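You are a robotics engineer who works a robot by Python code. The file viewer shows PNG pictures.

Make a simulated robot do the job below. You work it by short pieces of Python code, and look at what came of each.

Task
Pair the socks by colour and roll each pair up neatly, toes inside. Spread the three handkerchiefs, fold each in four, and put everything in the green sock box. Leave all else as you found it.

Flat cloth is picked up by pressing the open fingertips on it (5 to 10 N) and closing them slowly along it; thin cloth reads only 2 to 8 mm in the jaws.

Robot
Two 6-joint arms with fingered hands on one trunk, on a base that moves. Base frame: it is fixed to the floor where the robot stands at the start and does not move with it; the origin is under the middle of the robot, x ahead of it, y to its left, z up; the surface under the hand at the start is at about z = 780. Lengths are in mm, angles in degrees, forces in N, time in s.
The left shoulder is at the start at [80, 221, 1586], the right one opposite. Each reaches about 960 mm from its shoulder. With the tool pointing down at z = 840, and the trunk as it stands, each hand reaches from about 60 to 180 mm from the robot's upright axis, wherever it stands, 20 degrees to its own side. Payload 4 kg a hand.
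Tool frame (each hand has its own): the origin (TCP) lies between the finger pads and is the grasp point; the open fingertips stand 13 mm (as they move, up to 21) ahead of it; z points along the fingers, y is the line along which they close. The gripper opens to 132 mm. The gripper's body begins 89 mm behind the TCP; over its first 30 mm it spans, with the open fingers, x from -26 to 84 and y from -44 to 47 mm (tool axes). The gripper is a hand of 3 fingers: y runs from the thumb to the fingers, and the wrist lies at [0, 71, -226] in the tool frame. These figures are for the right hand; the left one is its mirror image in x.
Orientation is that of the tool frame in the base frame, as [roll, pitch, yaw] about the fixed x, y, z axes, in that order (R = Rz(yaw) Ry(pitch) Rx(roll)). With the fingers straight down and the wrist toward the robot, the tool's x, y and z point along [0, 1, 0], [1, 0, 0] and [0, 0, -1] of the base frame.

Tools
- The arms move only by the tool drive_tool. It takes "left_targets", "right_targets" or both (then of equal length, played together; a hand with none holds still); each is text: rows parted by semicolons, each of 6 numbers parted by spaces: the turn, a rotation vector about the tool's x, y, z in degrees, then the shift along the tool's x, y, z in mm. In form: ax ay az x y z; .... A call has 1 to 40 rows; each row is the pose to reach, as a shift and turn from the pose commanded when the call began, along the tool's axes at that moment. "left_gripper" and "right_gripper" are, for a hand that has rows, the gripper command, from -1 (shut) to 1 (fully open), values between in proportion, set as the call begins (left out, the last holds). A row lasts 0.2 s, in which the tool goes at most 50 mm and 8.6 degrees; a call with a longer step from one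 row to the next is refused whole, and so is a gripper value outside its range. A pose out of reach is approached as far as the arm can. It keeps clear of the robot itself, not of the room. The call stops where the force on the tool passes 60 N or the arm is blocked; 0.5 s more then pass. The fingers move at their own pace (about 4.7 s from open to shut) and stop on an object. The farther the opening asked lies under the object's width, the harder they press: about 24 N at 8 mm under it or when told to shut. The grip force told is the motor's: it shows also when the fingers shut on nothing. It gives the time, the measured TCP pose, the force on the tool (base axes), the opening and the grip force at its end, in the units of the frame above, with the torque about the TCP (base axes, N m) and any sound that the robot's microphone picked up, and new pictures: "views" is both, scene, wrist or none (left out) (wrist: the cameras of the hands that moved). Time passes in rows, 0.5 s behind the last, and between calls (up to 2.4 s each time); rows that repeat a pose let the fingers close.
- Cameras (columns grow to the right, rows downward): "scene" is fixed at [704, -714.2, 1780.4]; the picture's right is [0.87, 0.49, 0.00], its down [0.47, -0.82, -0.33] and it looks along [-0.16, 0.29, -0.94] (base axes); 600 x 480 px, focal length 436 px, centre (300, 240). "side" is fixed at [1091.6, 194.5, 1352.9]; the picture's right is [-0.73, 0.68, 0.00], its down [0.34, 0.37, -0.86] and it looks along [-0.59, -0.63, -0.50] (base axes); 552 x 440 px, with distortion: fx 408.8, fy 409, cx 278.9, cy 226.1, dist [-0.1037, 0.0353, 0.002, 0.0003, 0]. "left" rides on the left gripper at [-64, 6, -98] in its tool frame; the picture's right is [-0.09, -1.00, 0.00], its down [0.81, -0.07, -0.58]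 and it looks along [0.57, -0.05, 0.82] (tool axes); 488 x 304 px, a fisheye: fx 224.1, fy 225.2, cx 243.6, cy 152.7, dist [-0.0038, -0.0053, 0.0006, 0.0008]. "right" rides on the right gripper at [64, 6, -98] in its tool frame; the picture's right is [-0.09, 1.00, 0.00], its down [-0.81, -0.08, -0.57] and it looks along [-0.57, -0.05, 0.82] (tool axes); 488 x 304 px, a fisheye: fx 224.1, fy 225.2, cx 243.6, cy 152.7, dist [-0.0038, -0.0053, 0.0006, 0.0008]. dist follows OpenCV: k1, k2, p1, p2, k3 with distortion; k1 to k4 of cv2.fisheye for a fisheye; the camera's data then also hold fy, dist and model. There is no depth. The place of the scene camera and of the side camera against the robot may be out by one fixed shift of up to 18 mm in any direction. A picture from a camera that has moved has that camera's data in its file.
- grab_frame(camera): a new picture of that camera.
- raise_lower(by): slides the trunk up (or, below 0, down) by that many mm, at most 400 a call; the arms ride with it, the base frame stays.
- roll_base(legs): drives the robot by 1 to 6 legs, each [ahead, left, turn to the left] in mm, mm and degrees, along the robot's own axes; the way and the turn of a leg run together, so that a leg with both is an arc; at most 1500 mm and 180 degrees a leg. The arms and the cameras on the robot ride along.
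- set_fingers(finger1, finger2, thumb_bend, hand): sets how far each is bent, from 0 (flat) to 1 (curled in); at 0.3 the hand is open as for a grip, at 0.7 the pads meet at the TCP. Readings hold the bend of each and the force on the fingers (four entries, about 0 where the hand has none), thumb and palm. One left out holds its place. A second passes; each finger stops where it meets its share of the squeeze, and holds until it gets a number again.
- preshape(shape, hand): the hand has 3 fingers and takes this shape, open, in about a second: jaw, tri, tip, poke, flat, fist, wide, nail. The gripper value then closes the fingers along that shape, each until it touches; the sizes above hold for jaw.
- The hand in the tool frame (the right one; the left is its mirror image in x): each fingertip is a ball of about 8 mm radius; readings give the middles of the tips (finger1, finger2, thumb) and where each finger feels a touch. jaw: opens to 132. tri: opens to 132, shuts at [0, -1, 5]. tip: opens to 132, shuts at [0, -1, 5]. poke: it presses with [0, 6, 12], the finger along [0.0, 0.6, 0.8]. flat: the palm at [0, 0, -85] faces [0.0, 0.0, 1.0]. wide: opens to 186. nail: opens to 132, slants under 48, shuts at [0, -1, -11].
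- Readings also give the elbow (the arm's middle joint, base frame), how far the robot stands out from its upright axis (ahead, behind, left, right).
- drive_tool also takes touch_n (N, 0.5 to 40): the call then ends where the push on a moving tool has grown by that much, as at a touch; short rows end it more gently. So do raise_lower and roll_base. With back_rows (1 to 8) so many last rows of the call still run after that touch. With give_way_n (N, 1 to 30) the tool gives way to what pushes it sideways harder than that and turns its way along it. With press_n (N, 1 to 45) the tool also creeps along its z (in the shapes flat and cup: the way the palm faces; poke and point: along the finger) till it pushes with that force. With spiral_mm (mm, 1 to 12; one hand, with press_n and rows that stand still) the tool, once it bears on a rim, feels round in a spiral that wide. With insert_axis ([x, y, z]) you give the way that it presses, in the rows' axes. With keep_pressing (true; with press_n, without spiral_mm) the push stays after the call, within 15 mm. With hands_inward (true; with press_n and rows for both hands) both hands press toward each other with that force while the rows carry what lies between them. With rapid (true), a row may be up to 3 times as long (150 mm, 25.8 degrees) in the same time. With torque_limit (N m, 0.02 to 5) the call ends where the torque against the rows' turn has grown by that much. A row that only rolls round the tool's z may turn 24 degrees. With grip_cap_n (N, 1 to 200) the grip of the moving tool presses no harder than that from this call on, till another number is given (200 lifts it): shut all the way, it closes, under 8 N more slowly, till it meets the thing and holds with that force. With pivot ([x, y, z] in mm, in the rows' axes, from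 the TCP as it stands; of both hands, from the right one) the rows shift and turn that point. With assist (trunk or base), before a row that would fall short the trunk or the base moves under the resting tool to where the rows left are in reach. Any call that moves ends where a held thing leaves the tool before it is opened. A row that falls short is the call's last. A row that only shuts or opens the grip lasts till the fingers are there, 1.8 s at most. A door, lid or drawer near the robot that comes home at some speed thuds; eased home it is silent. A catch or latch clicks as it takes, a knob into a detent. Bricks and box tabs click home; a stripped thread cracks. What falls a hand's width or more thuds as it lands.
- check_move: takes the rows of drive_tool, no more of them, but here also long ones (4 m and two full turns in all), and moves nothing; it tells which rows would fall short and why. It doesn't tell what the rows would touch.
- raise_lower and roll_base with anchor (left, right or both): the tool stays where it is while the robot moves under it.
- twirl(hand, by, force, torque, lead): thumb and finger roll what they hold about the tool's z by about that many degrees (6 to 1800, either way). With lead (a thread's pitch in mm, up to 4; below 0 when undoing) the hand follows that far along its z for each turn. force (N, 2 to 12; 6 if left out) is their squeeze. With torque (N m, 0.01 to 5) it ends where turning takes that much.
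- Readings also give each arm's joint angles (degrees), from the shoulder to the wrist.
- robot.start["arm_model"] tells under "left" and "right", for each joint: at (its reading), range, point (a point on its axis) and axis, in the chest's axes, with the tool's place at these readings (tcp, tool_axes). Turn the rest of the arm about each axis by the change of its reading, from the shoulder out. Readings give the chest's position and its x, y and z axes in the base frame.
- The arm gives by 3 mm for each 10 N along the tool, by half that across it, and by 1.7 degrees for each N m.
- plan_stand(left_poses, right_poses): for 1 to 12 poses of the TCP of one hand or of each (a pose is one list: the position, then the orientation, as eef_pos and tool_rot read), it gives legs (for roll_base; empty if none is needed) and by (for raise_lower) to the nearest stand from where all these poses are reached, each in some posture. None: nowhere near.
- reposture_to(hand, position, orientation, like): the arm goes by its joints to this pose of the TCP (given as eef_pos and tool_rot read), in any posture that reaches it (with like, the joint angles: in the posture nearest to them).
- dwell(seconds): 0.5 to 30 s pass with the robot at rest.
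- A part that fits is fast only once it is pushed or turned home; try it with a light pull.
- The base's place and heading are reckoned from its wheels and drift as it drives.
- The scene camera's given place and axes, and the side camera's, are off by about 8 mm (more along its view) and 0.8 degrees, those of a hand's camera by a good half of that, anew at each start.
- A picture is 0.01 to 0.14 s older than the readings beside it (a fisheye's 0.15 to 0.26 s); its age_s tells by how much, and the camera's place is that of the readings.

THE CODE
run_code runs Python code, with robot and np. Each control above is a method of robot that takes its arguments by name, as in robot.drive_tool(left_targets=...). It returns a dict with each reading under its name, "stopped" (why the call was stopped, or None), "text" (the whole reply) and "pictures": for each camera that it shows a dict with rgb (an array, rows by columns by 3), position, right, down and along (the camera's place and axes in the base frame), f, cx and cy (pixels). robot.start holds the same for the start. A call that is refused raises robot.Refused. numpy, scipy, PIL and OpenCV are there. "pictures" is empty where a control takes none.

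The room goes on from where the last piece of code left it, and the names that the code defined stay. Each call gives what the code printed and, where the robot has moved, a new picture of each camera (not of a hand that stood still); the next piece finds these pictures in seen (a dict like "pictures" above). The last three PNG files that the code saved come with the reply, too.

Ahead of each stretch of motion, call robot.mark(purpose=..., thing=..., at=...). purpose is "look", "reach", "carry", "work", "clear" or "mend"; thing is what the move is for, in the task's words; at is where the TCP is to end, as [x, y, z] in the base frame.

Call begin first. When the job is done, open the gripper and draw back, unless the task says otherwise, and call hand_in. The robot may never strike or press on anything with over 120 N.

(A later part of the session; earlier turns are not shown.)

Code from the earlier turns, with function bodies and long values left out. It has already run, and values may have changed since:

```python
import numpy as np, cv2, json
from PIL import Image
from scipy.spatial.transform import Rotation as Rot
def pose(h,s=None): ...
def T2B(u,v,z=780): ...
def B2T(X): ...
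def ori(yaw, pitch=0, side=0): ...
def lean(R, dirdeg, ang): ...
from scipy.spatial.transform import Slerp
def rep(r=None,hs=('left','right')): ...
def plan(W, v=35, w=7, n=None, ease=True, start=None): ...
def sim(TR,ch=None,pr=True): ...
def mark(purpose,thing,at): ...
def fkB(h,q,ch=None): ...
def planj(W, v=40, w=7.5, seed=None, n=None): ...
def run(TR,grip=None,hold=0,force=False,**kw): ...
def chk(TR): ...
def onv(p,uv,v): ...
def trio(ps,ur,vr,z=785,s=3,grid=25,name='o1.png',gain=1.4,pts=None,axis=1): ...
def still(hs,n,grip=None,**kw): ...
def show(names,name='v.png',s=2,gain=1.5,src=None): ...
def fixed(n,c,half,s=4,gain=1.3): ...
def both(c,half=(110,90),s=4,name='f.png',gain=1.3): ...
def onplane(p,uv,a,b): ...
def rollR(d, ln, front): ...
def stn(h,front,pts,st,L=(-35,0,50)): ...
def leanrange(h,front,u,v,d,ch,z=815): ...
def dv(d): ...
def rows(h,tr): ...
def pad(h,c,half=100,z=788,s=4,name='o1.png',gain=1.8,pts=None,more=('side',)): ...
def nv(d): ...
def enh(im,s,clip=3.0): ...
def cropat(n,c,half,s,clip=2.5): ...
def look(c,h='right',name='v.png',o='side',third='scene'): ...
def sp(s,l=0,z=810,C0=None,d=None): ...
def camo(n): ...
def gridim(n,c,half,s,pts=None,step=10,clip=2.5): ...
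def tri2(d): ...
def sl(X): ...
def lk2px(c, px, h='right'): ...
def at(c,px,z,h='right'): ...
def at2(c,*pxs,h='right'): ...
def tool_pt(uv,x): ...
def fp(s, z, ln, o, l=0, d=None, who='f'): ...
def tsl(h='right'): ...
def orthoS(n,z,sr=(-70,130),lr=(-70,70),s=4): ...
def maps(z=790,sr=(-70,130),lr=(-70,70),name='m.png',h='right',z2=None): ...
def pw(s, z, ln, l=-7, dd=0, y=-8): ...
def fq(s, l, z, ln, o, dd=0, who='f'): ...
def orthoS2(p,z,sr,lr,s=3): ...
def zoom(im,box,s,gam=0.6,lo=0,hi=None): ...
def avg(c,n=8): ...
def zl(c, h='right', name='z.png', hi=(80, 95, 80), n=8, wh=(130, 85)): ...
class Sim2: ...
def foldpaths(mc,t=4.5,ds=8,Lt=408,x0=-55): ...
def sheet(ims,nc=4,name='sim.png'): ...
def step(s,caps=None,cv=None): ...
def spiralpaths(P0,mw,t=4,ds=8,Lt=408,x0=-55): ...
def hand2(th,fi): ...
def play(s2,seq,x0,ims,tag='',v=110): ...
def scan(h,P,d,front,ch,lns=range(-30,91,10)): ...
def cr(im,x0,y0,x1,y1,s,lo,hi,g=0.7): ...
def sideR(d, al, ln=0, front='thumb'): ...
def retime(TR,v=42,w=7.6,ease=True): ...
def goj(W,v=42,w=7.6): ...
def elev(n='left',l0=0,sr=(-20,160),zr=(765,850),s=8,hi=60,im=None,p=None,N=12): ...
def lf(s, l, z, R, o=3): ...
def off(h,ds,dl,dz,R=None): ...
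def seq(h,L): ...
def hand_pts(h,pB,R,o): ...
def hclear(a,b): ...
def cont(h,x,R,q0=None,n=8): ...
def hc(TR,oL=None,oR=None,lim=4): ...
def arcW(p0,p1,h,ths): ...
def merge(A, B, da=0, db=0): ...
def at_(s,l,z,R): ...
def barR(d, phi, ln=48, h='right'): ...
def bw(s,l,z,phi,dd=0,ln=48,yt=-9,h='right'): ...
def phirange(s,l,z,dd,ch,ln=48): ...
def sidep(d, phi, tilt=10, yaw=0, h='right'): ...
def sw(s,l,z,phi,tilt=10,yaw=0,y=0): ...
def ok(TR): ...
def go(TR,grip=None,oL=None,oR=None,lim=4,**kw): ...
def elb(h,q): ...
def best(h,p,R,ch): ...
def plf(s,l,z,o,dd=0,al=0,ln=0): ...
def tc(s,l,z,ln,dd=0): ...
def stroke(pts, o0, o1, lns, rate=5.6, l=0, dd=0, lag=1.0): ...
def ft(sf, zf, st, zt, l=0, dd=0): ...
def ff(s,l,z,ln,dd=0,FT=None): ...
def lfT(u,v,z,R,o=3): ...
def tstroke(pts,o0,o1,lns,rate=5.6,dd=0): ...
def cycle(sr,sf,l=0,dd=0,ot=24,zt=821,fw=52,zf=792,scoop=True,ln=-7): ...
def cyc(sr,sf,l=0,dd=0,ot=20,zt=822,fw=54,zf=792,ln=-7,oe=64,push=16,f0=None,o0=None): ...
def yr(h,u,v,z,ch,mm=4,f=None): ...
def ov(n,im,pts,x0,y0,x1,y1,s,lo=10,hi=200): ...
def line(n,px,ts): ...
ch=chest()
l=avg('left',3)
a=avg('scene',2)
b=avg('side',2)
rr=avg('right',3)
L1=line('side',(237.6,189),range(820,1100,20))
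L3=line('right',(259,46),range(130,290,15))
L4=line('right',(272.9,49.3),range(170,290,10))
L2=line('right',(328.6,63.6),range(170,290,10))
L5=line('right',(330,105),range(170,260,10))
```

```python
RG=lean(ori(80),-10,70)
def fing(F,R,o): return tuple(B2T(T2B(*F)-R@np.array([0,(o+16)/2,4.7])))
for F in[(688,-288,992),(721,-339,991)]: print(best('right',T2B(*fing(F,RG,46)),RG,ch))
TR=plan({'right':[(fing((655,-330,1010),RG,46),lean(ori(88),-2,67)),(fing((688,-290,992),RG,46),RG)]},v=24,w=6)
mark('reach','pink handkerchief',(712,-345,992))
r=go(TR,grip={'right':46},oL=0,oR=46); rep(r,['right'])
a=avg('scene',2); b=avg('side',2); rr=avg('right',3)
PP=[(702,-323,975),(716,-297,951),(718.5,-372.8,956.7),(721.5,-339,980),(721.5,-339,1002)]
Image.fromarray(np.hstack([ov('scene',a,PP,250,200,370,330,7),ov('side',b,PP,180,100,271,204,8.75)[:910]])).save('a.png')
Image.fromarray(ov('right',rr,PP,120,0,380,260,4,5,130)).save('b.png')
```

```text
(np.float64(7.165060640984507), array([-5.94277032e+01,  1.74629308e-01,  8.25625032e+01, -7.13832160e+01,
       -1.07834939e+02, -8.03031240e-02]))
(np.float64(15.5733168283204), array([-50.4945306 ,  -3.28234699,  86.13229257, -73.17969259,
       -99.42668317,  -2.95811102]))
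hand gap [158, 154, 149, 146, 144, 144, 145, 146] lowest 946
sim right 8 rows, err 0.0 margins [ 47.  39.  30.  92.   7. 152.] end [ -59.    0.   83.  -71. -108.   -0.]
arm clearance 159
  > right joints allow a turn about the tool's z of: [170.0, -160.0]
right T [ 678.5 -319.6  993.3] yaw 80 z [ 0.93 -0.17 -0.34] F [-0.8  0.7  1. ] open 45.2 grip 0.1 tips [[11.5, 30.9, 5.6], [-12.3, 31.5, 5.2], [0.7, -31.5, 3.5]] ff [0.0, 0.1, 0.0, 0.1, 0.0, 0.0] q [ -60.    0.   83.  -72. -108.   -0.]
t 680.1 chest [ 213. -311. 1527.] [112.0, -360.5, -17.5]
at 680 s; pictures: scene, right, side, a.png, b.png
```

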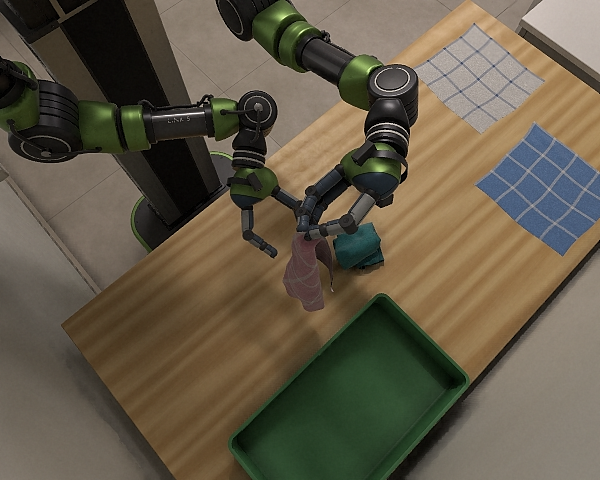

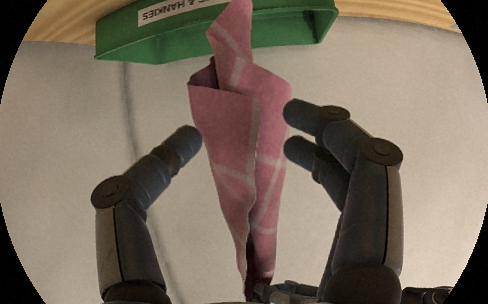

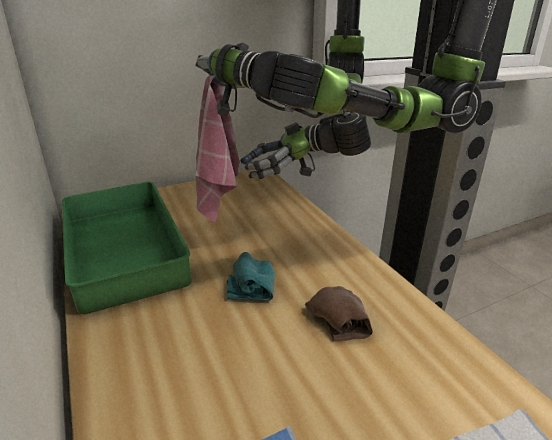

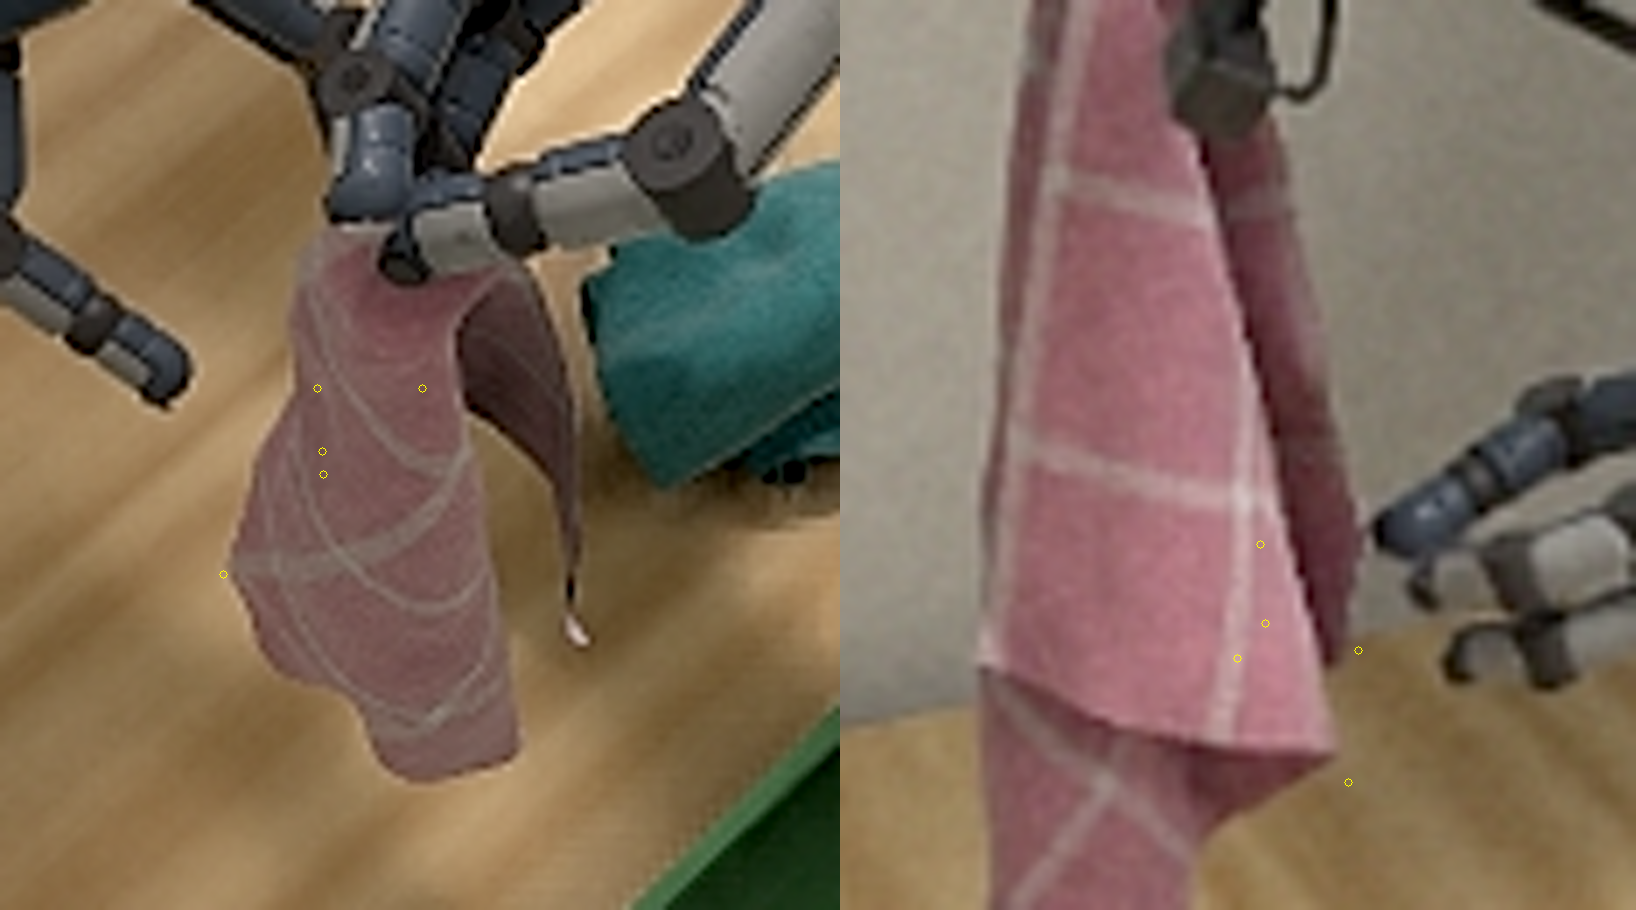

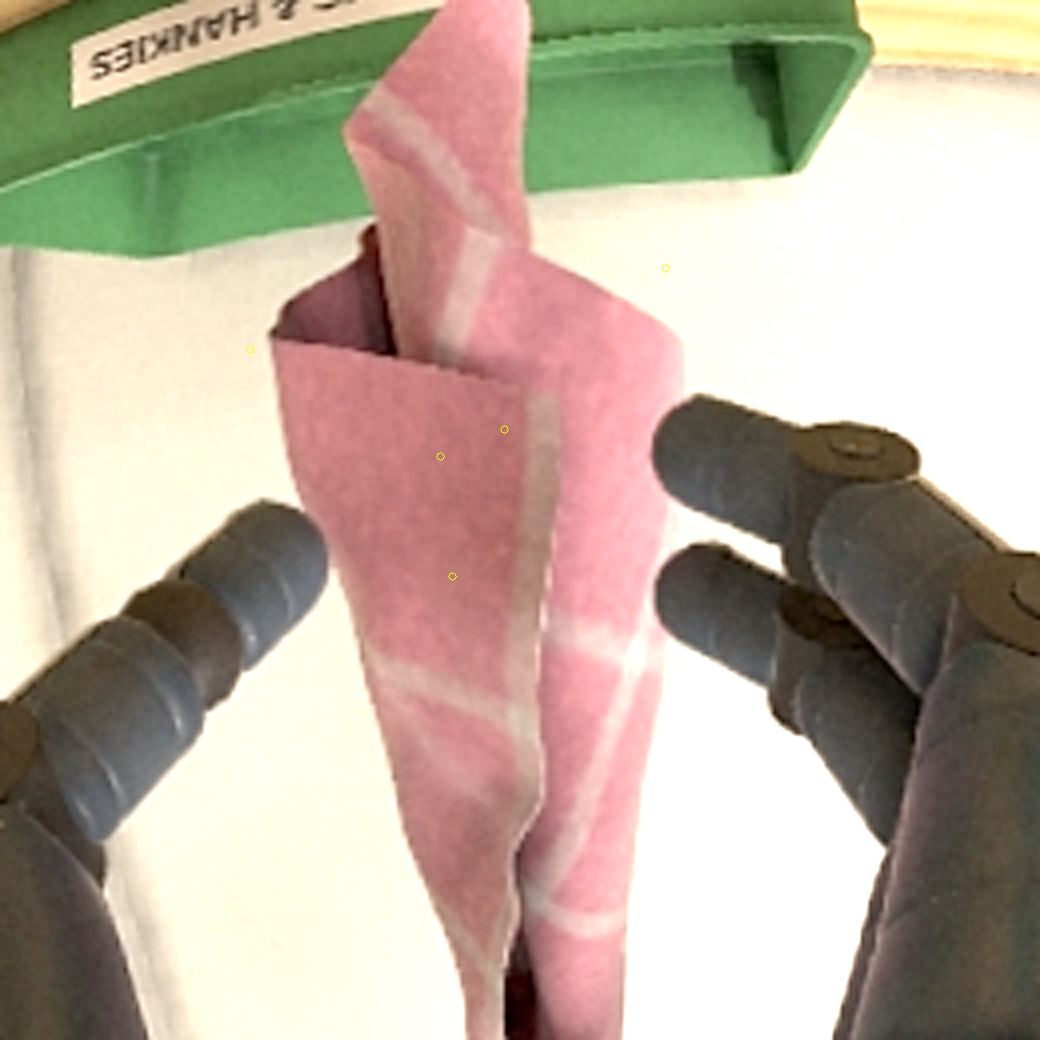

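```python
print('fold',tri2({'right':(290.3,86),'side':(236.1,185.2)}))
Lk=np.array(line('right',(259.5,98.3),np.arange(100,190,1.))); L2a=np.array(L2); 
L2f=np.array([L2a[0]+(L2a[-1]-L2a[0])*t for t in np.linspace(0,1,200)])
d=np.linalg.norm(Lk[:,None]-L2f[None],axis=2); i,j=np.unravel_index(d.argmin(),d.shape); print(Lk[i].round(),L2f[j].round(),d.min())
print(Lk[::10].round().tolist())
print('stripe on fold side',tri2({'right':(120+635/4-.5,660/4-.5),'side':(180+(1245-840)/8.75-.5,100+495/8.75-.5)}))
print('white edge cell1',np.round(line('right',(120+535/4,725/4),np.arange(120,200,10.))).tolist())
print('tip2',tri2({'right':(120+272/4,335/4),'scene':(250+230/7-.5,200+570/7-.5)}))
for n in range(3):
    x=avg('right',1); m=(x[...,0]>1.35*x[...,1])&(x[...,2]>0.95*x[...,1])&(x[...,0]>50); ys,xs=np.nonzero(m[60:120,170:280]); print(xs.min(),xs.max(),xs.mean().round(1))
```

```text
fold (array([ 720. , -294.7,  962.9]), array([1., 1.]))
[ 715. -316.  971.] [ 715. -316.  971.] 0.8082415442325703
[[667.0, -309.0, 970.0], [676.0, -311.0, 970.0], [686.0, -312.0, 970.0], [696.0, -313.0, 970.0], [706.0, -315.0, 971.0], [716.0, -316.0, 971.0], [726.0, -317.0, 971.0], [736.0, -319.0, 971.0], [746.0, -320.0, 972.0]]
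stripe on fold side (array([ 735.7, -308.2, 1025.8]), array([2.3, 2.3]))
white edge cell1 [[676.0, -317.0, 1013.0], [685.0, -318.0, 1016.0], [695.0, -320.0, 1020.0], [704.0, -322.0, 1024.0], [713.0, -324.0, 1028.0], [722.0, -326.0, 1032.0], [731.0, -327.0, 1035.0], [740.0, -329.0, 1039.0]]
tip2 (array([ 719.1, -369.3,  955. ]), array([1.3, 1.3]))
19 109 68.2
19 109 66.9
19 109 66.7
at 680 s; pictures: none, as the robot has not moved
```

```python
for th,ln in((20,78),(20,86),(26,86),(26,92)):
    print(th,ln,best('left',T2B(745,-330,1200),lean(ori(152+th),-90+th,ln),ch))
RL3=lean(ori(174),-68,86)
TR=plan({'left':[((745,-330,1200),RL3)]},v=16,w=3.5)
mark('work','pink handkerchief',(745,-330,1200))
r=go(TR,oL=0,oR=46); rep(r,['left'])
```

```text
20 78 (np.float64(-1.0926067858504211), array([ -8.16528992,  -8.58949805, 115.75961233,  73.3449809 ,
       -27.48348508, 173.09260679]))
20 86 (np.float64(13.175890841286256), array([ -8.18585195,  -9.27034817, 111.04430446,  98.66477521,
       -25.04166722, 152.51284708]))
26 86 (np.float64(14.72483910753389), array([-11.59288698, -11.77902036, 113.31832886, 101.78100475,
       -16.00861115, 147.17058704]))
26 92 (np.float64(14.79059662035983), array([-12.04529375, -11.70086721, 109.28442559, 130.59156054,
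       -18.3238783 , 121.85696407]))
hand gap [145, 144, 142, 130, 118, 106, 94, 84, 78] lowest 946
sim left 9 rows, err 0.1 margins [98. 56. 35. 65. 64.  7.] end [ -9. -10. 112.  99. -22. 151.]
arm clearance 135
  > left joints allow a turn about the tool's z of: [340.0, 0.0]
left T [ 745.5 -330.1 1200.1] yaw -160 z [ 0.37 -0.93 -0.07] F [ 1.3  1.6 -0.5] open 0.0 grip 24.2 tips [[-11.8, 1.5, 5.5], [12.1, 2.0, 4.7], [0.1, -3.4, 2.0]] ff [0.1, 0.0, 0.0, 0.0, 0.0, 0.0] q [ -9. -10. 112.  99. -22. 151.]
t 683.2 chest [ 213. -311. 1527.] [112.0, -360.5, -17.5]
at 683 s; pictures: scene, left, side
```

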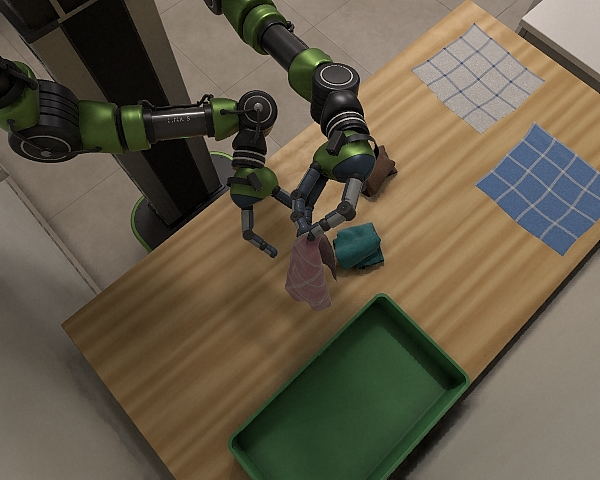

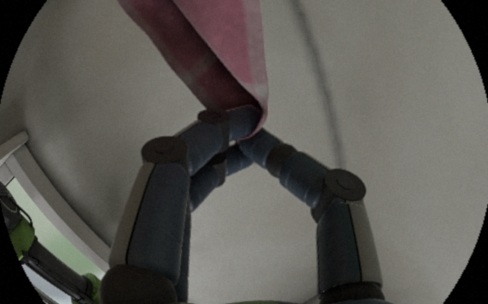

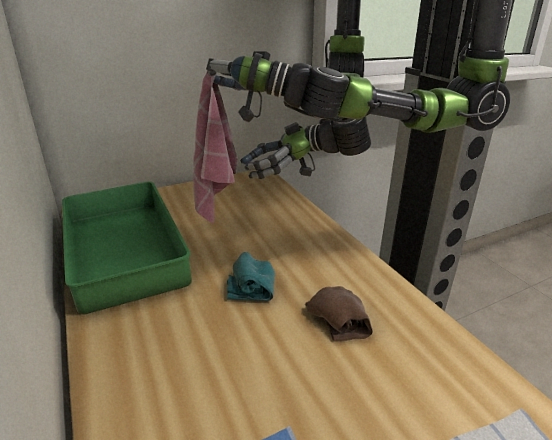

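```python
a=avg('scene',2); b=avg('side',2); rr=avg('right',3)
PP=[(709,-330,972),(712,-305,963)]
Image.fromarray(np.hstack([ov('scene',a,PP,250,200,370,330,7),ov('side',b,PP,180,100,271,204,8.75)[:910]])).save('a.png')
Image.fromarray(ov('right',rr,PP,120,0,380,260,4,5,130)).save('b.png')
```

```text
at 683 s; pictures: a.png, b.png
```

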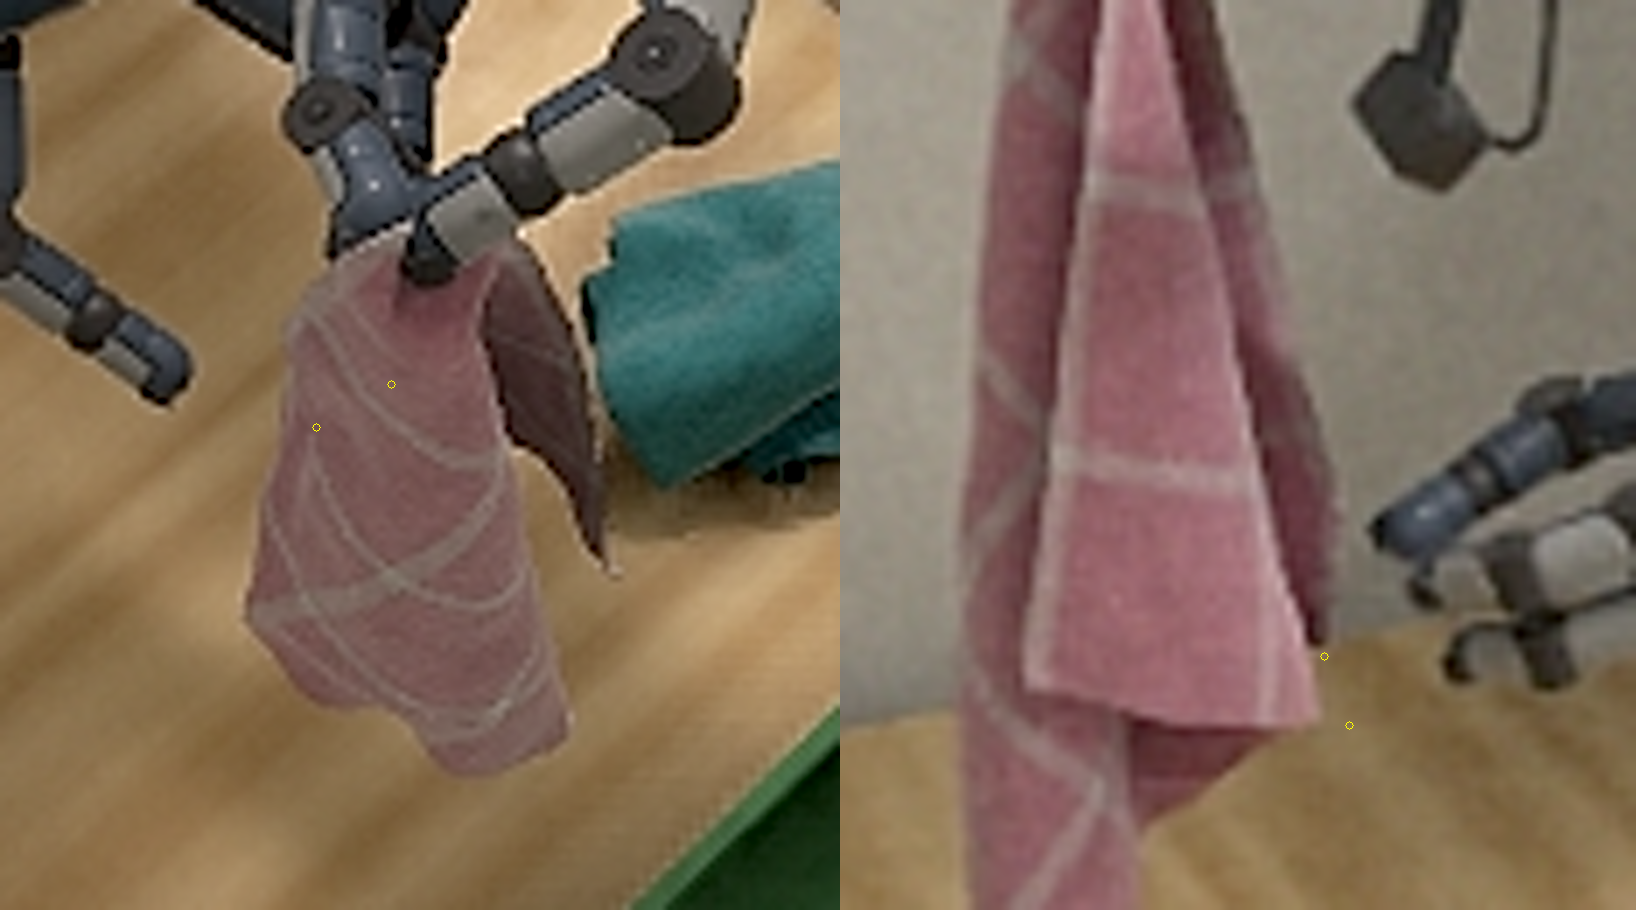

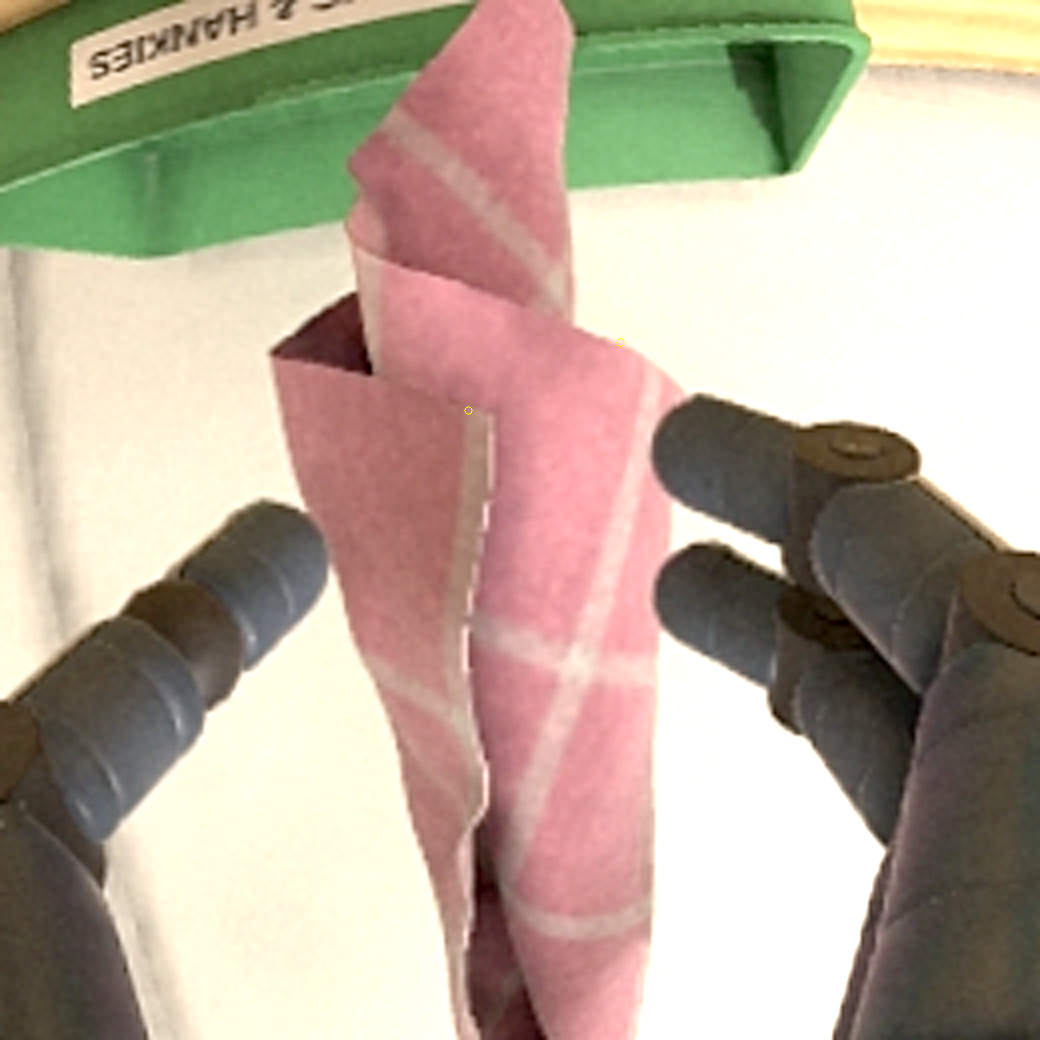

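```python
TR=plan({'right':[(fing((710,-301,990),RG,46),RG),(fing((722,-324,989),RG,46),RG),(fing((730,-342,988),RG,46),RG)]},v=13,w=6)
mark('reach','pink handkerchief',(725,-350,990))
r=go(TR,oL=0,oR=46); rep(r,['right'])
a=avg('scene',2); b=avg('side',2); rr=avg('right',3)
Image.fromarray(np.hstack([cr(rr,120,0,380,260,3.5,5,130),cr(b,180,100,271,204,8.75,10,200)[:910]])).save('b.png')
```

```text
hand gap [76, 72, 71, 73, 76, 80, 84, 86] lowest 942
sim right 8 rows, err 0.2 margins [ 49.  63.  62.  91.   8. 169.] end [-49.  -3.  85. -73. -98.  -3.]
arm clearance 137
  > right joints allow a turn about the tool's z of: [180.0, -170.0]
right T [ 720.  -372.2  988.9] yaw 80 z [ 0.92 -0.16 -0.34] F [-0.5  2.4 -0.3] open 45.2 grip 0.1 tips [[11.5, 30.9, 5.6], [-12.3, 31.5, 5.2], [0.7, -31.5, 3.5]] ff [0.0, 0.0, 0.0, 0.1, 0.0, 0.1] q [-49.  -3.  85. -73. -98.  -3.]
t 685.3 chest [ 213. -311. 1527.] [112.0, -360.5, -17.5]
at 685 s; pictures: scene, right, side, b.png
```

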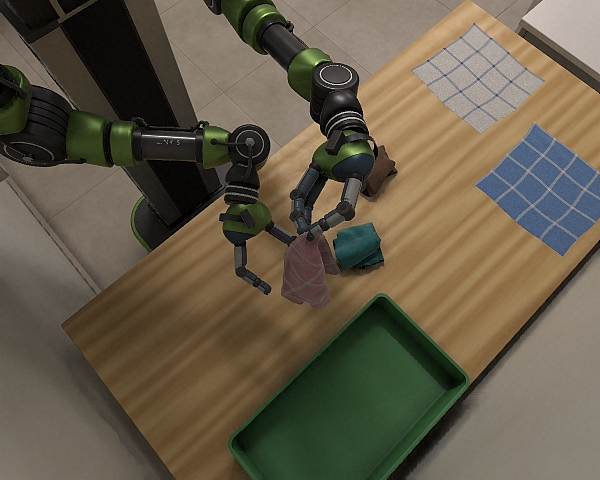

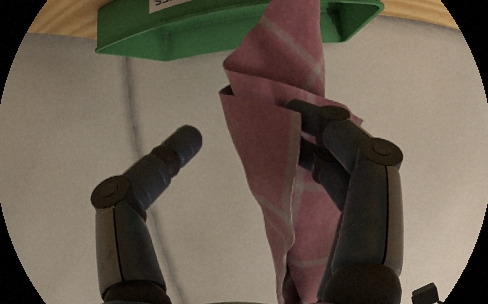

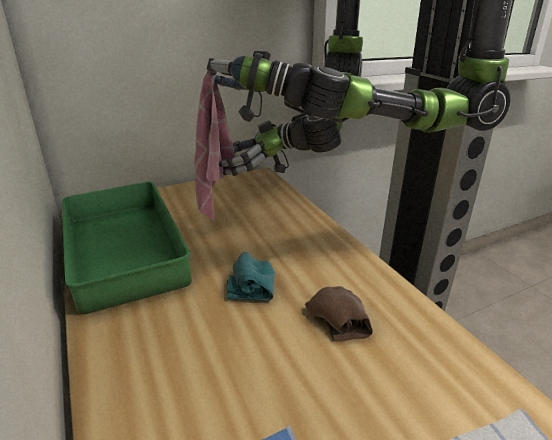

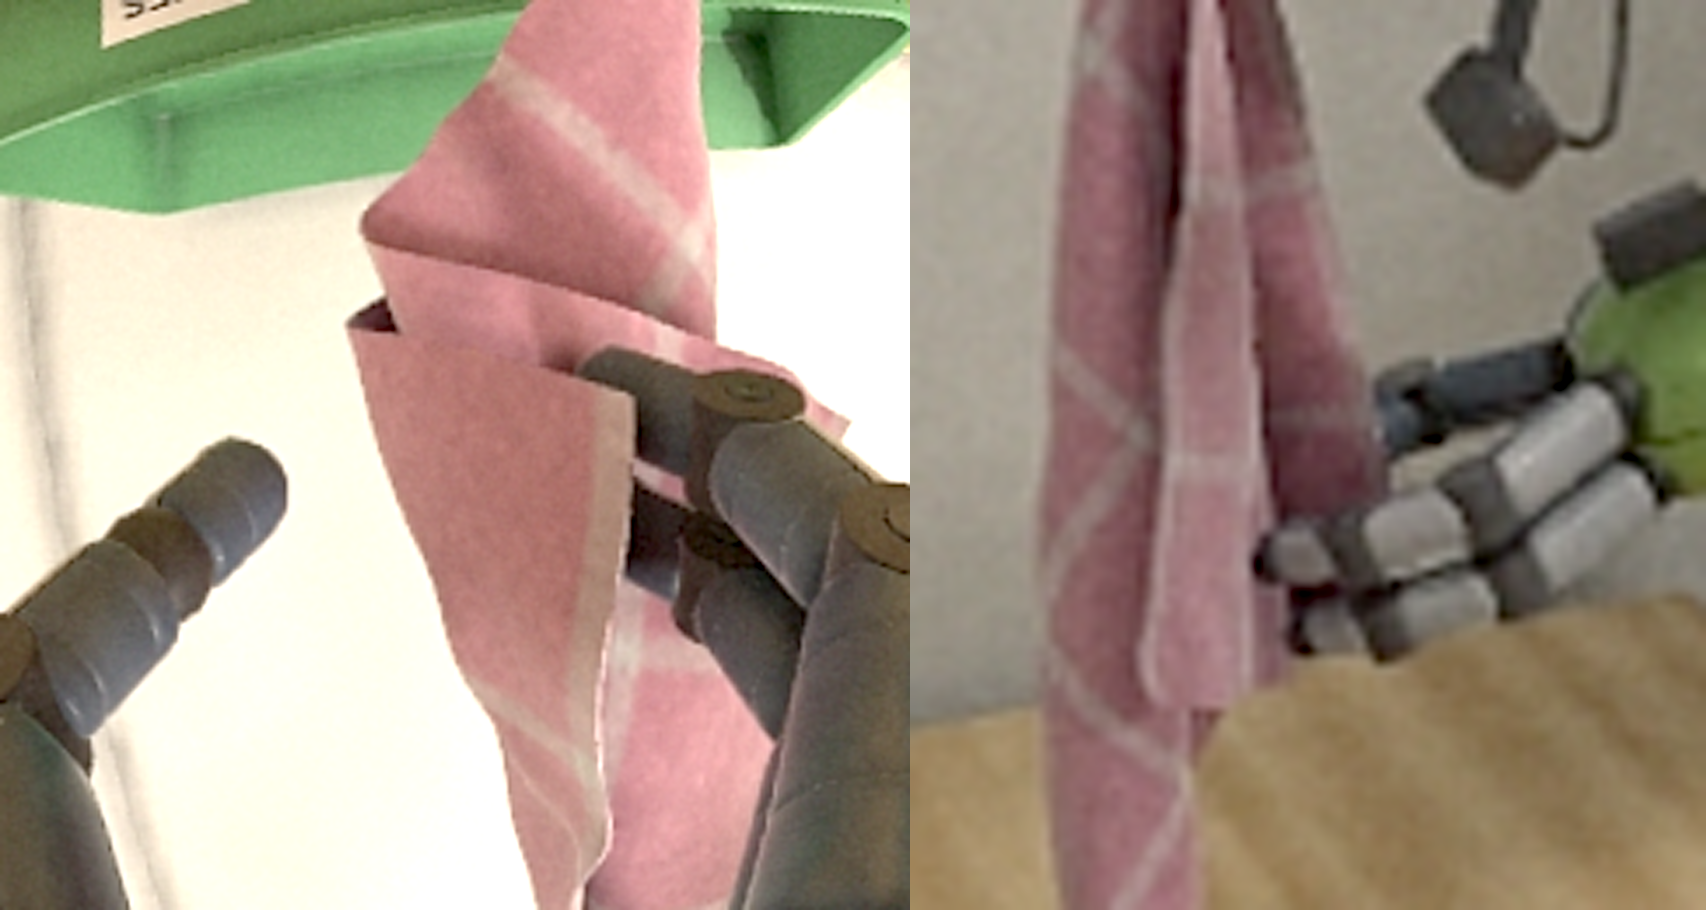

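```python
rowsR=[]
for i in range(1,11):
    o=max(-4,45-5.6*i); f=min(1,i/6)
    rowsR.append((T2B(*fing((730-2*f,-342-11*f,988),RG,o)),RG))
r=go({'right':rowsR},grip={'right':0},oL=0,oR=30,hold=1); rep(r,['right'])
a=avg('scene',2); b=avg('side',2); rr=avg('right',3)
Image.fromarray(np.hstack([cr(rr,120,0,380,260,3.5,5,130),cr(a,250,200,370,330,7,10,200)[:910]])).save('b.png')
```

```text
hand gap [85, 84, 83, 83, 82, 81, 79, 77, 76, 76] lowest 942
sim right 10 rows, err 0.0 margins [ 57.  64.  62.  91.  16. 169.] end [-50.  -1.  83. -73. -99.  -2.]
arm clearance 164
  > right joints allow a turn about the tool's z of: [170.0, -160.0]
right T [ 722.8 -357.9  989.7] yaw 80 z [ 0.92 -0.16 -0.34] F [-0.6  1.6  0.6] open 0.0 grip 24.4 tips [[12.6, 3.6, 7.2], [-11.6, 5.0, 4.9], [-0.2, -3.0, 5.5]] ff [0.0, 0.0, 0.0, 0.1, 0.1, 0.0] q [-50.  -1.  83. -73. -99.  -3.]
t 688.2 chest [ 213. -311. 1527.] [112.0, -360.5, -17.5]
at 689 s; pictures: scene, right, side, b.png
```

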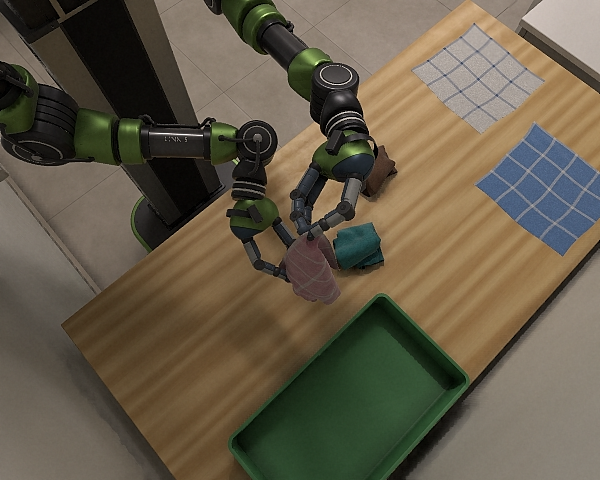

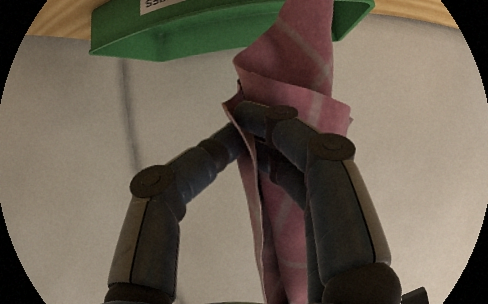

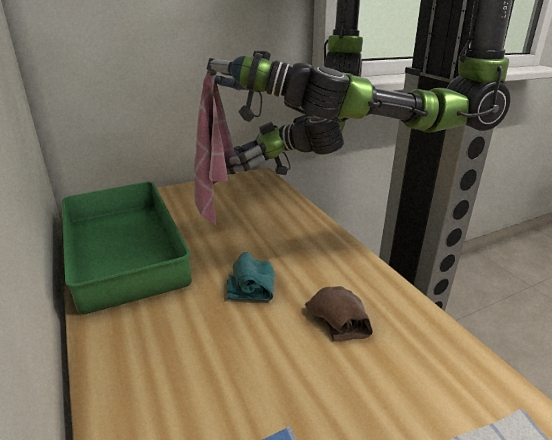

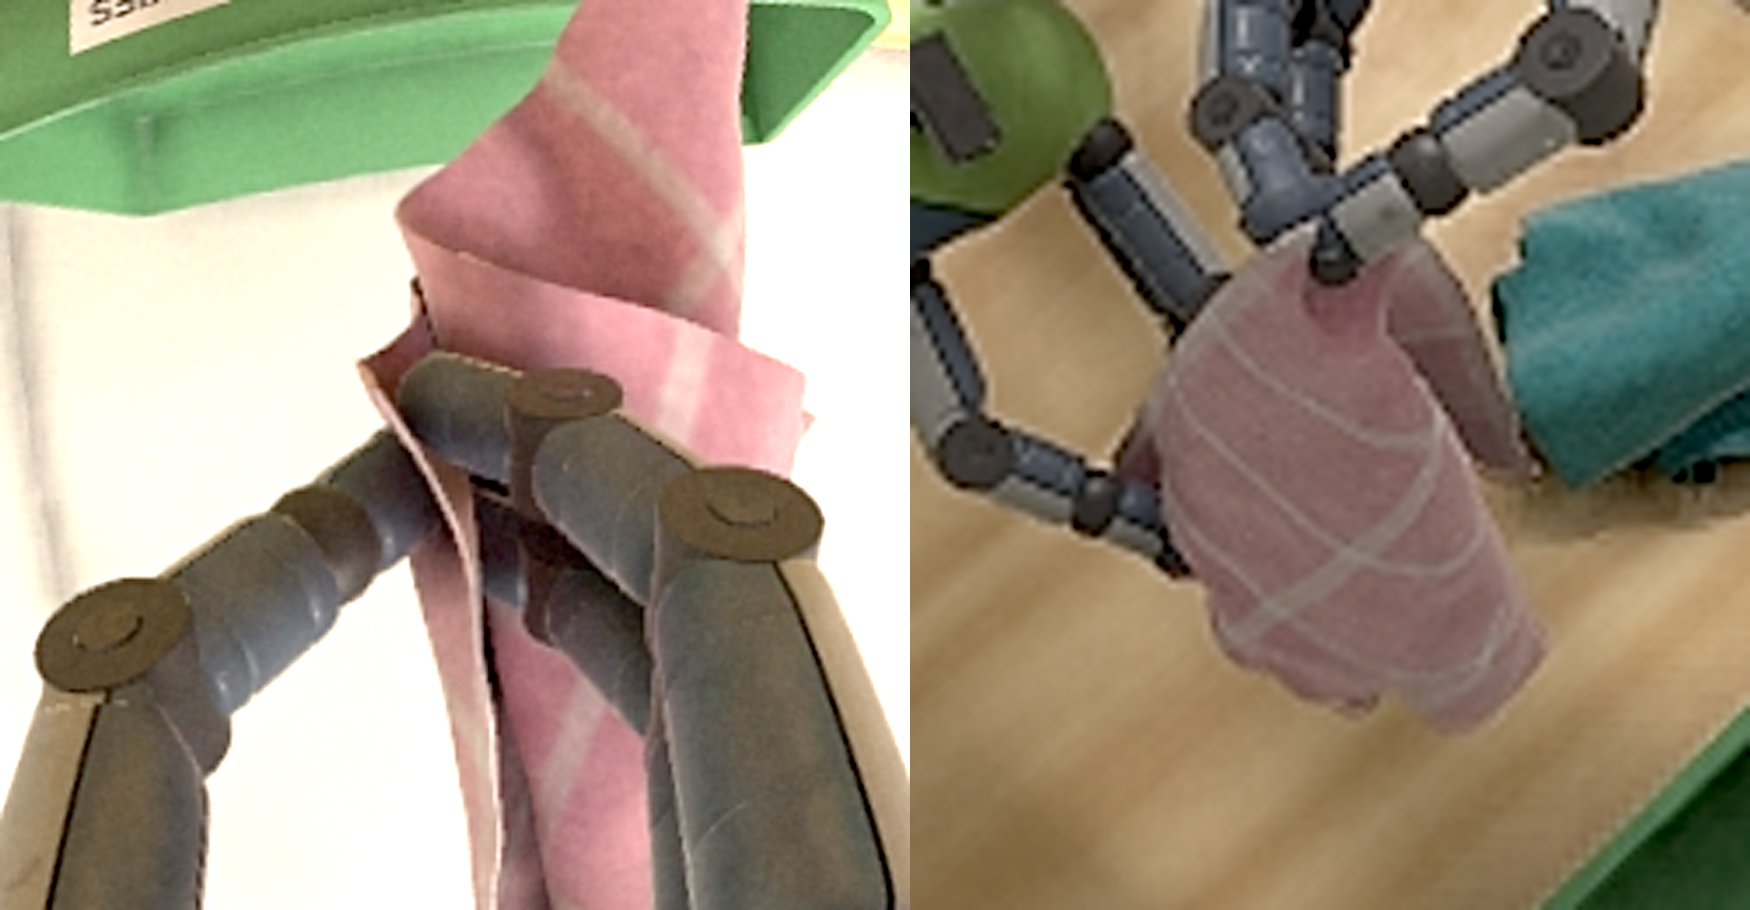

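```python
def pin(h): p,R=pose(h); return B2T(p+R@np.array([0,0,4.5]))
def atp(P,R): return (tuple(B2T(T2B(*P)-R@np.array([0,0,4.5]))),R)
A0,B0=pin('left'),pin('right'); print(A0,B0,np.linalg.norm(A0-B0))
A1=np.array([790,-308,1095.]); B1=np.array([790,-516,1095.])
RLe=lean(ori(135),-75,48); RRe=lean(ori(158),20,22)
sL=Slerp([0,1],Rot.from_matrix([pose('left')[1],RLe])); sR=Slerp([0,1],Rot.from_matrix([pose('right')[1],RRe]))
W={'left':[],'right':[]}
for t in np.linspace(0,1,7)[1:]:
    m=(A0+B0)/2*(1-t)+(A1+B1)/2*t; d0=(A0-B0); d1=(A1-B1); d=d0/np.linalg.norm(d0)*np.cos(t*np.pi/2)+d1/np.linalg.norm(d1)*np.sin(t*np.pi/2); d=d/np.linalg.norm(d)*(np.linalg.norm(d0)*(1-t)+208*t-8*np.sin(np.pi*t))
    W['left'].append(atp(m+d/2,sL(t).as_matrix())); W['right'].append(atp(m-d/2,sR(t).as_matrix()))
TR=plan(W,v=20,w=5.5); hc(TR,0,0,-99); print(sim(TR),ok(TR))
```

```text
[ 746.33977114 -334.6155587  1199.98935759] [ 726.98980795 -358.61749552  988.15355257] 214.0675648796367
hand gap [85, 103, 119, 123, 125, 130, 136, 139, 138, 138, 139, 140, 142, 145, 149, 153, 159, 164, 167] lowest 946
sim left 19 rows, err 0.3 margins [99. 56. 35. 67. 59. 19.] end [ -3.   5.  99.  73. -56. 133.]
sim right 19 rows, err 0.3 margins [58. 52. 28. 89. 18. 22.] end [  -2.    1.  119.  -12.  -63. -150.]
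arm clearance 172
True True
at 689 s; pictures: scene, side
```

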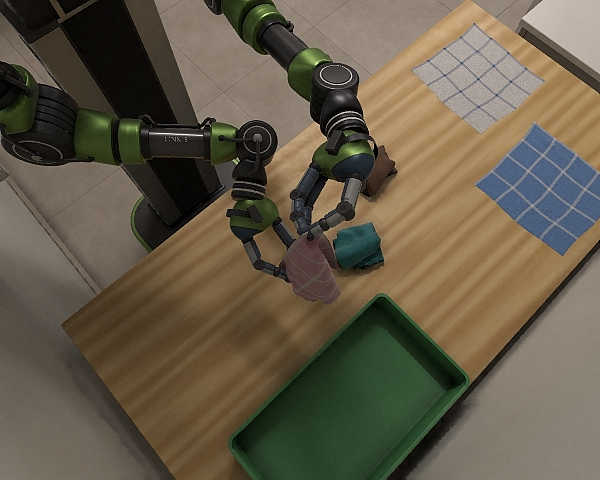

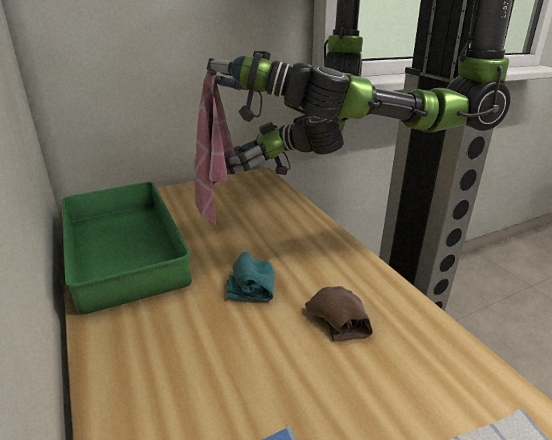

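```python
mark('work','pink handkerchief',(790,-516,1095))
r=go(TR,oL=0,oR=0); rep(r,['left','right'])
```

```text
hand gap [85, 103, 119, 123, 125, 130, 136, 139, 138, 138, 139, 140, 142, 145, 149, 153, 159, 164, 167] lowest 946
sim left 19 rows, err 0.3 margins [99. 56. 35. 67. 59. 19.] end [ -3.   5.  99.  73. -56. 133.]
sim right 19 rows, err 0.3 margins [58. 52. 28. 89. 18. 22.] end [  -2.    1.  119.  -12.  -63. -150.]
arm clearance 172
  > left joints allow a turn about the tool's z of: [90.0, -20.0]
  > right joints allow a turn about the tool's z of: [80.0, -10.0]
left T [ 789.3 -304.9 1098.4] yaw 146 z [ 0.19 -0.72 -0.67] F [ 0.7  1.5 -0.9] open 0.0 grip 23.5 tips [[-12.3, 0.8, 5.2], [11.2, 3.2, 5.1], [-0.5, -4.0, 1.7]] ff [0.1, 0.0, 0.0, 0.0, 0.0, 0.0] q [ -3.   4. 100.  73. -56. 134.]
right T [ 788.2 -517.3 1099.2] yaw 156 z [ 0.36  0.13 -0.93] F [ 0.5  1.1 -0.1] open 0.0 grip 24.0 tips [[12.1, 2.4, 6.2], [-11.6, 5.0, 4.9], [0.2, -3.2, 3.9]] ff [0.0, 0.0, 0.1, 0.1, 0.0, 0.0] q [  -3.    0.  120.  -12.  -63. -150.]
t 693.4 chest [ 214. -312. 1527.] [112.0, -360.5, -17.5]
at 694 s; pictures: scene, right, left, side
```

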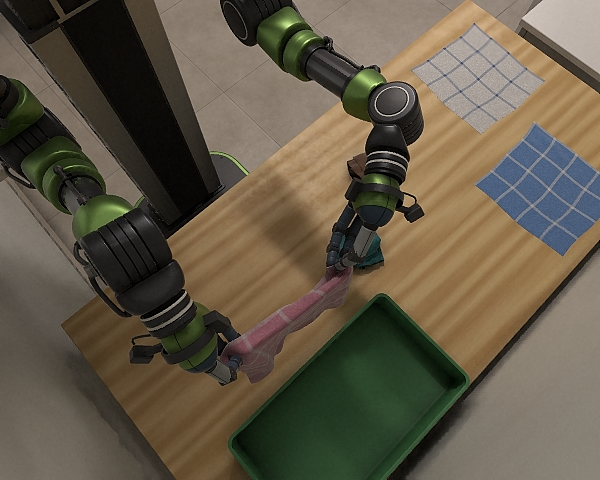

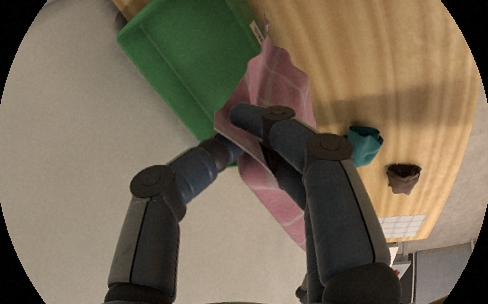

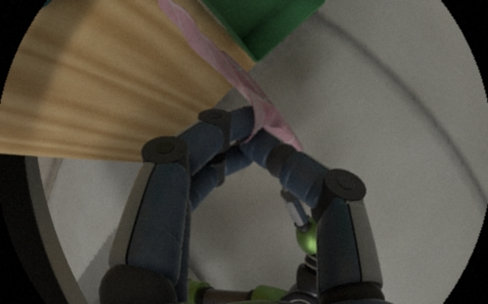

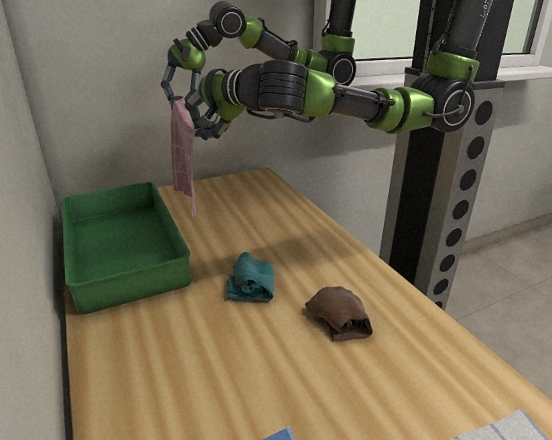

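```python
a=avg('scene',2); b=avg('side',2); rr=avg('right',2); l=avg('left',2)
Image.fromarray(np.hstack([cr(a,190,220,380,400,5,10,200),cr(b,130,70,280,250,5,10,200)])).save('a.png')
Image.fromarray(np.hstack([cr(l,0,0,488,304,1.7,0,160,0.7),cr(rr,0,0,488,304,1.7,0,160,0.7)])).save('b.png')
```

```text
at 694 s; pictures: a.png, b.png
```

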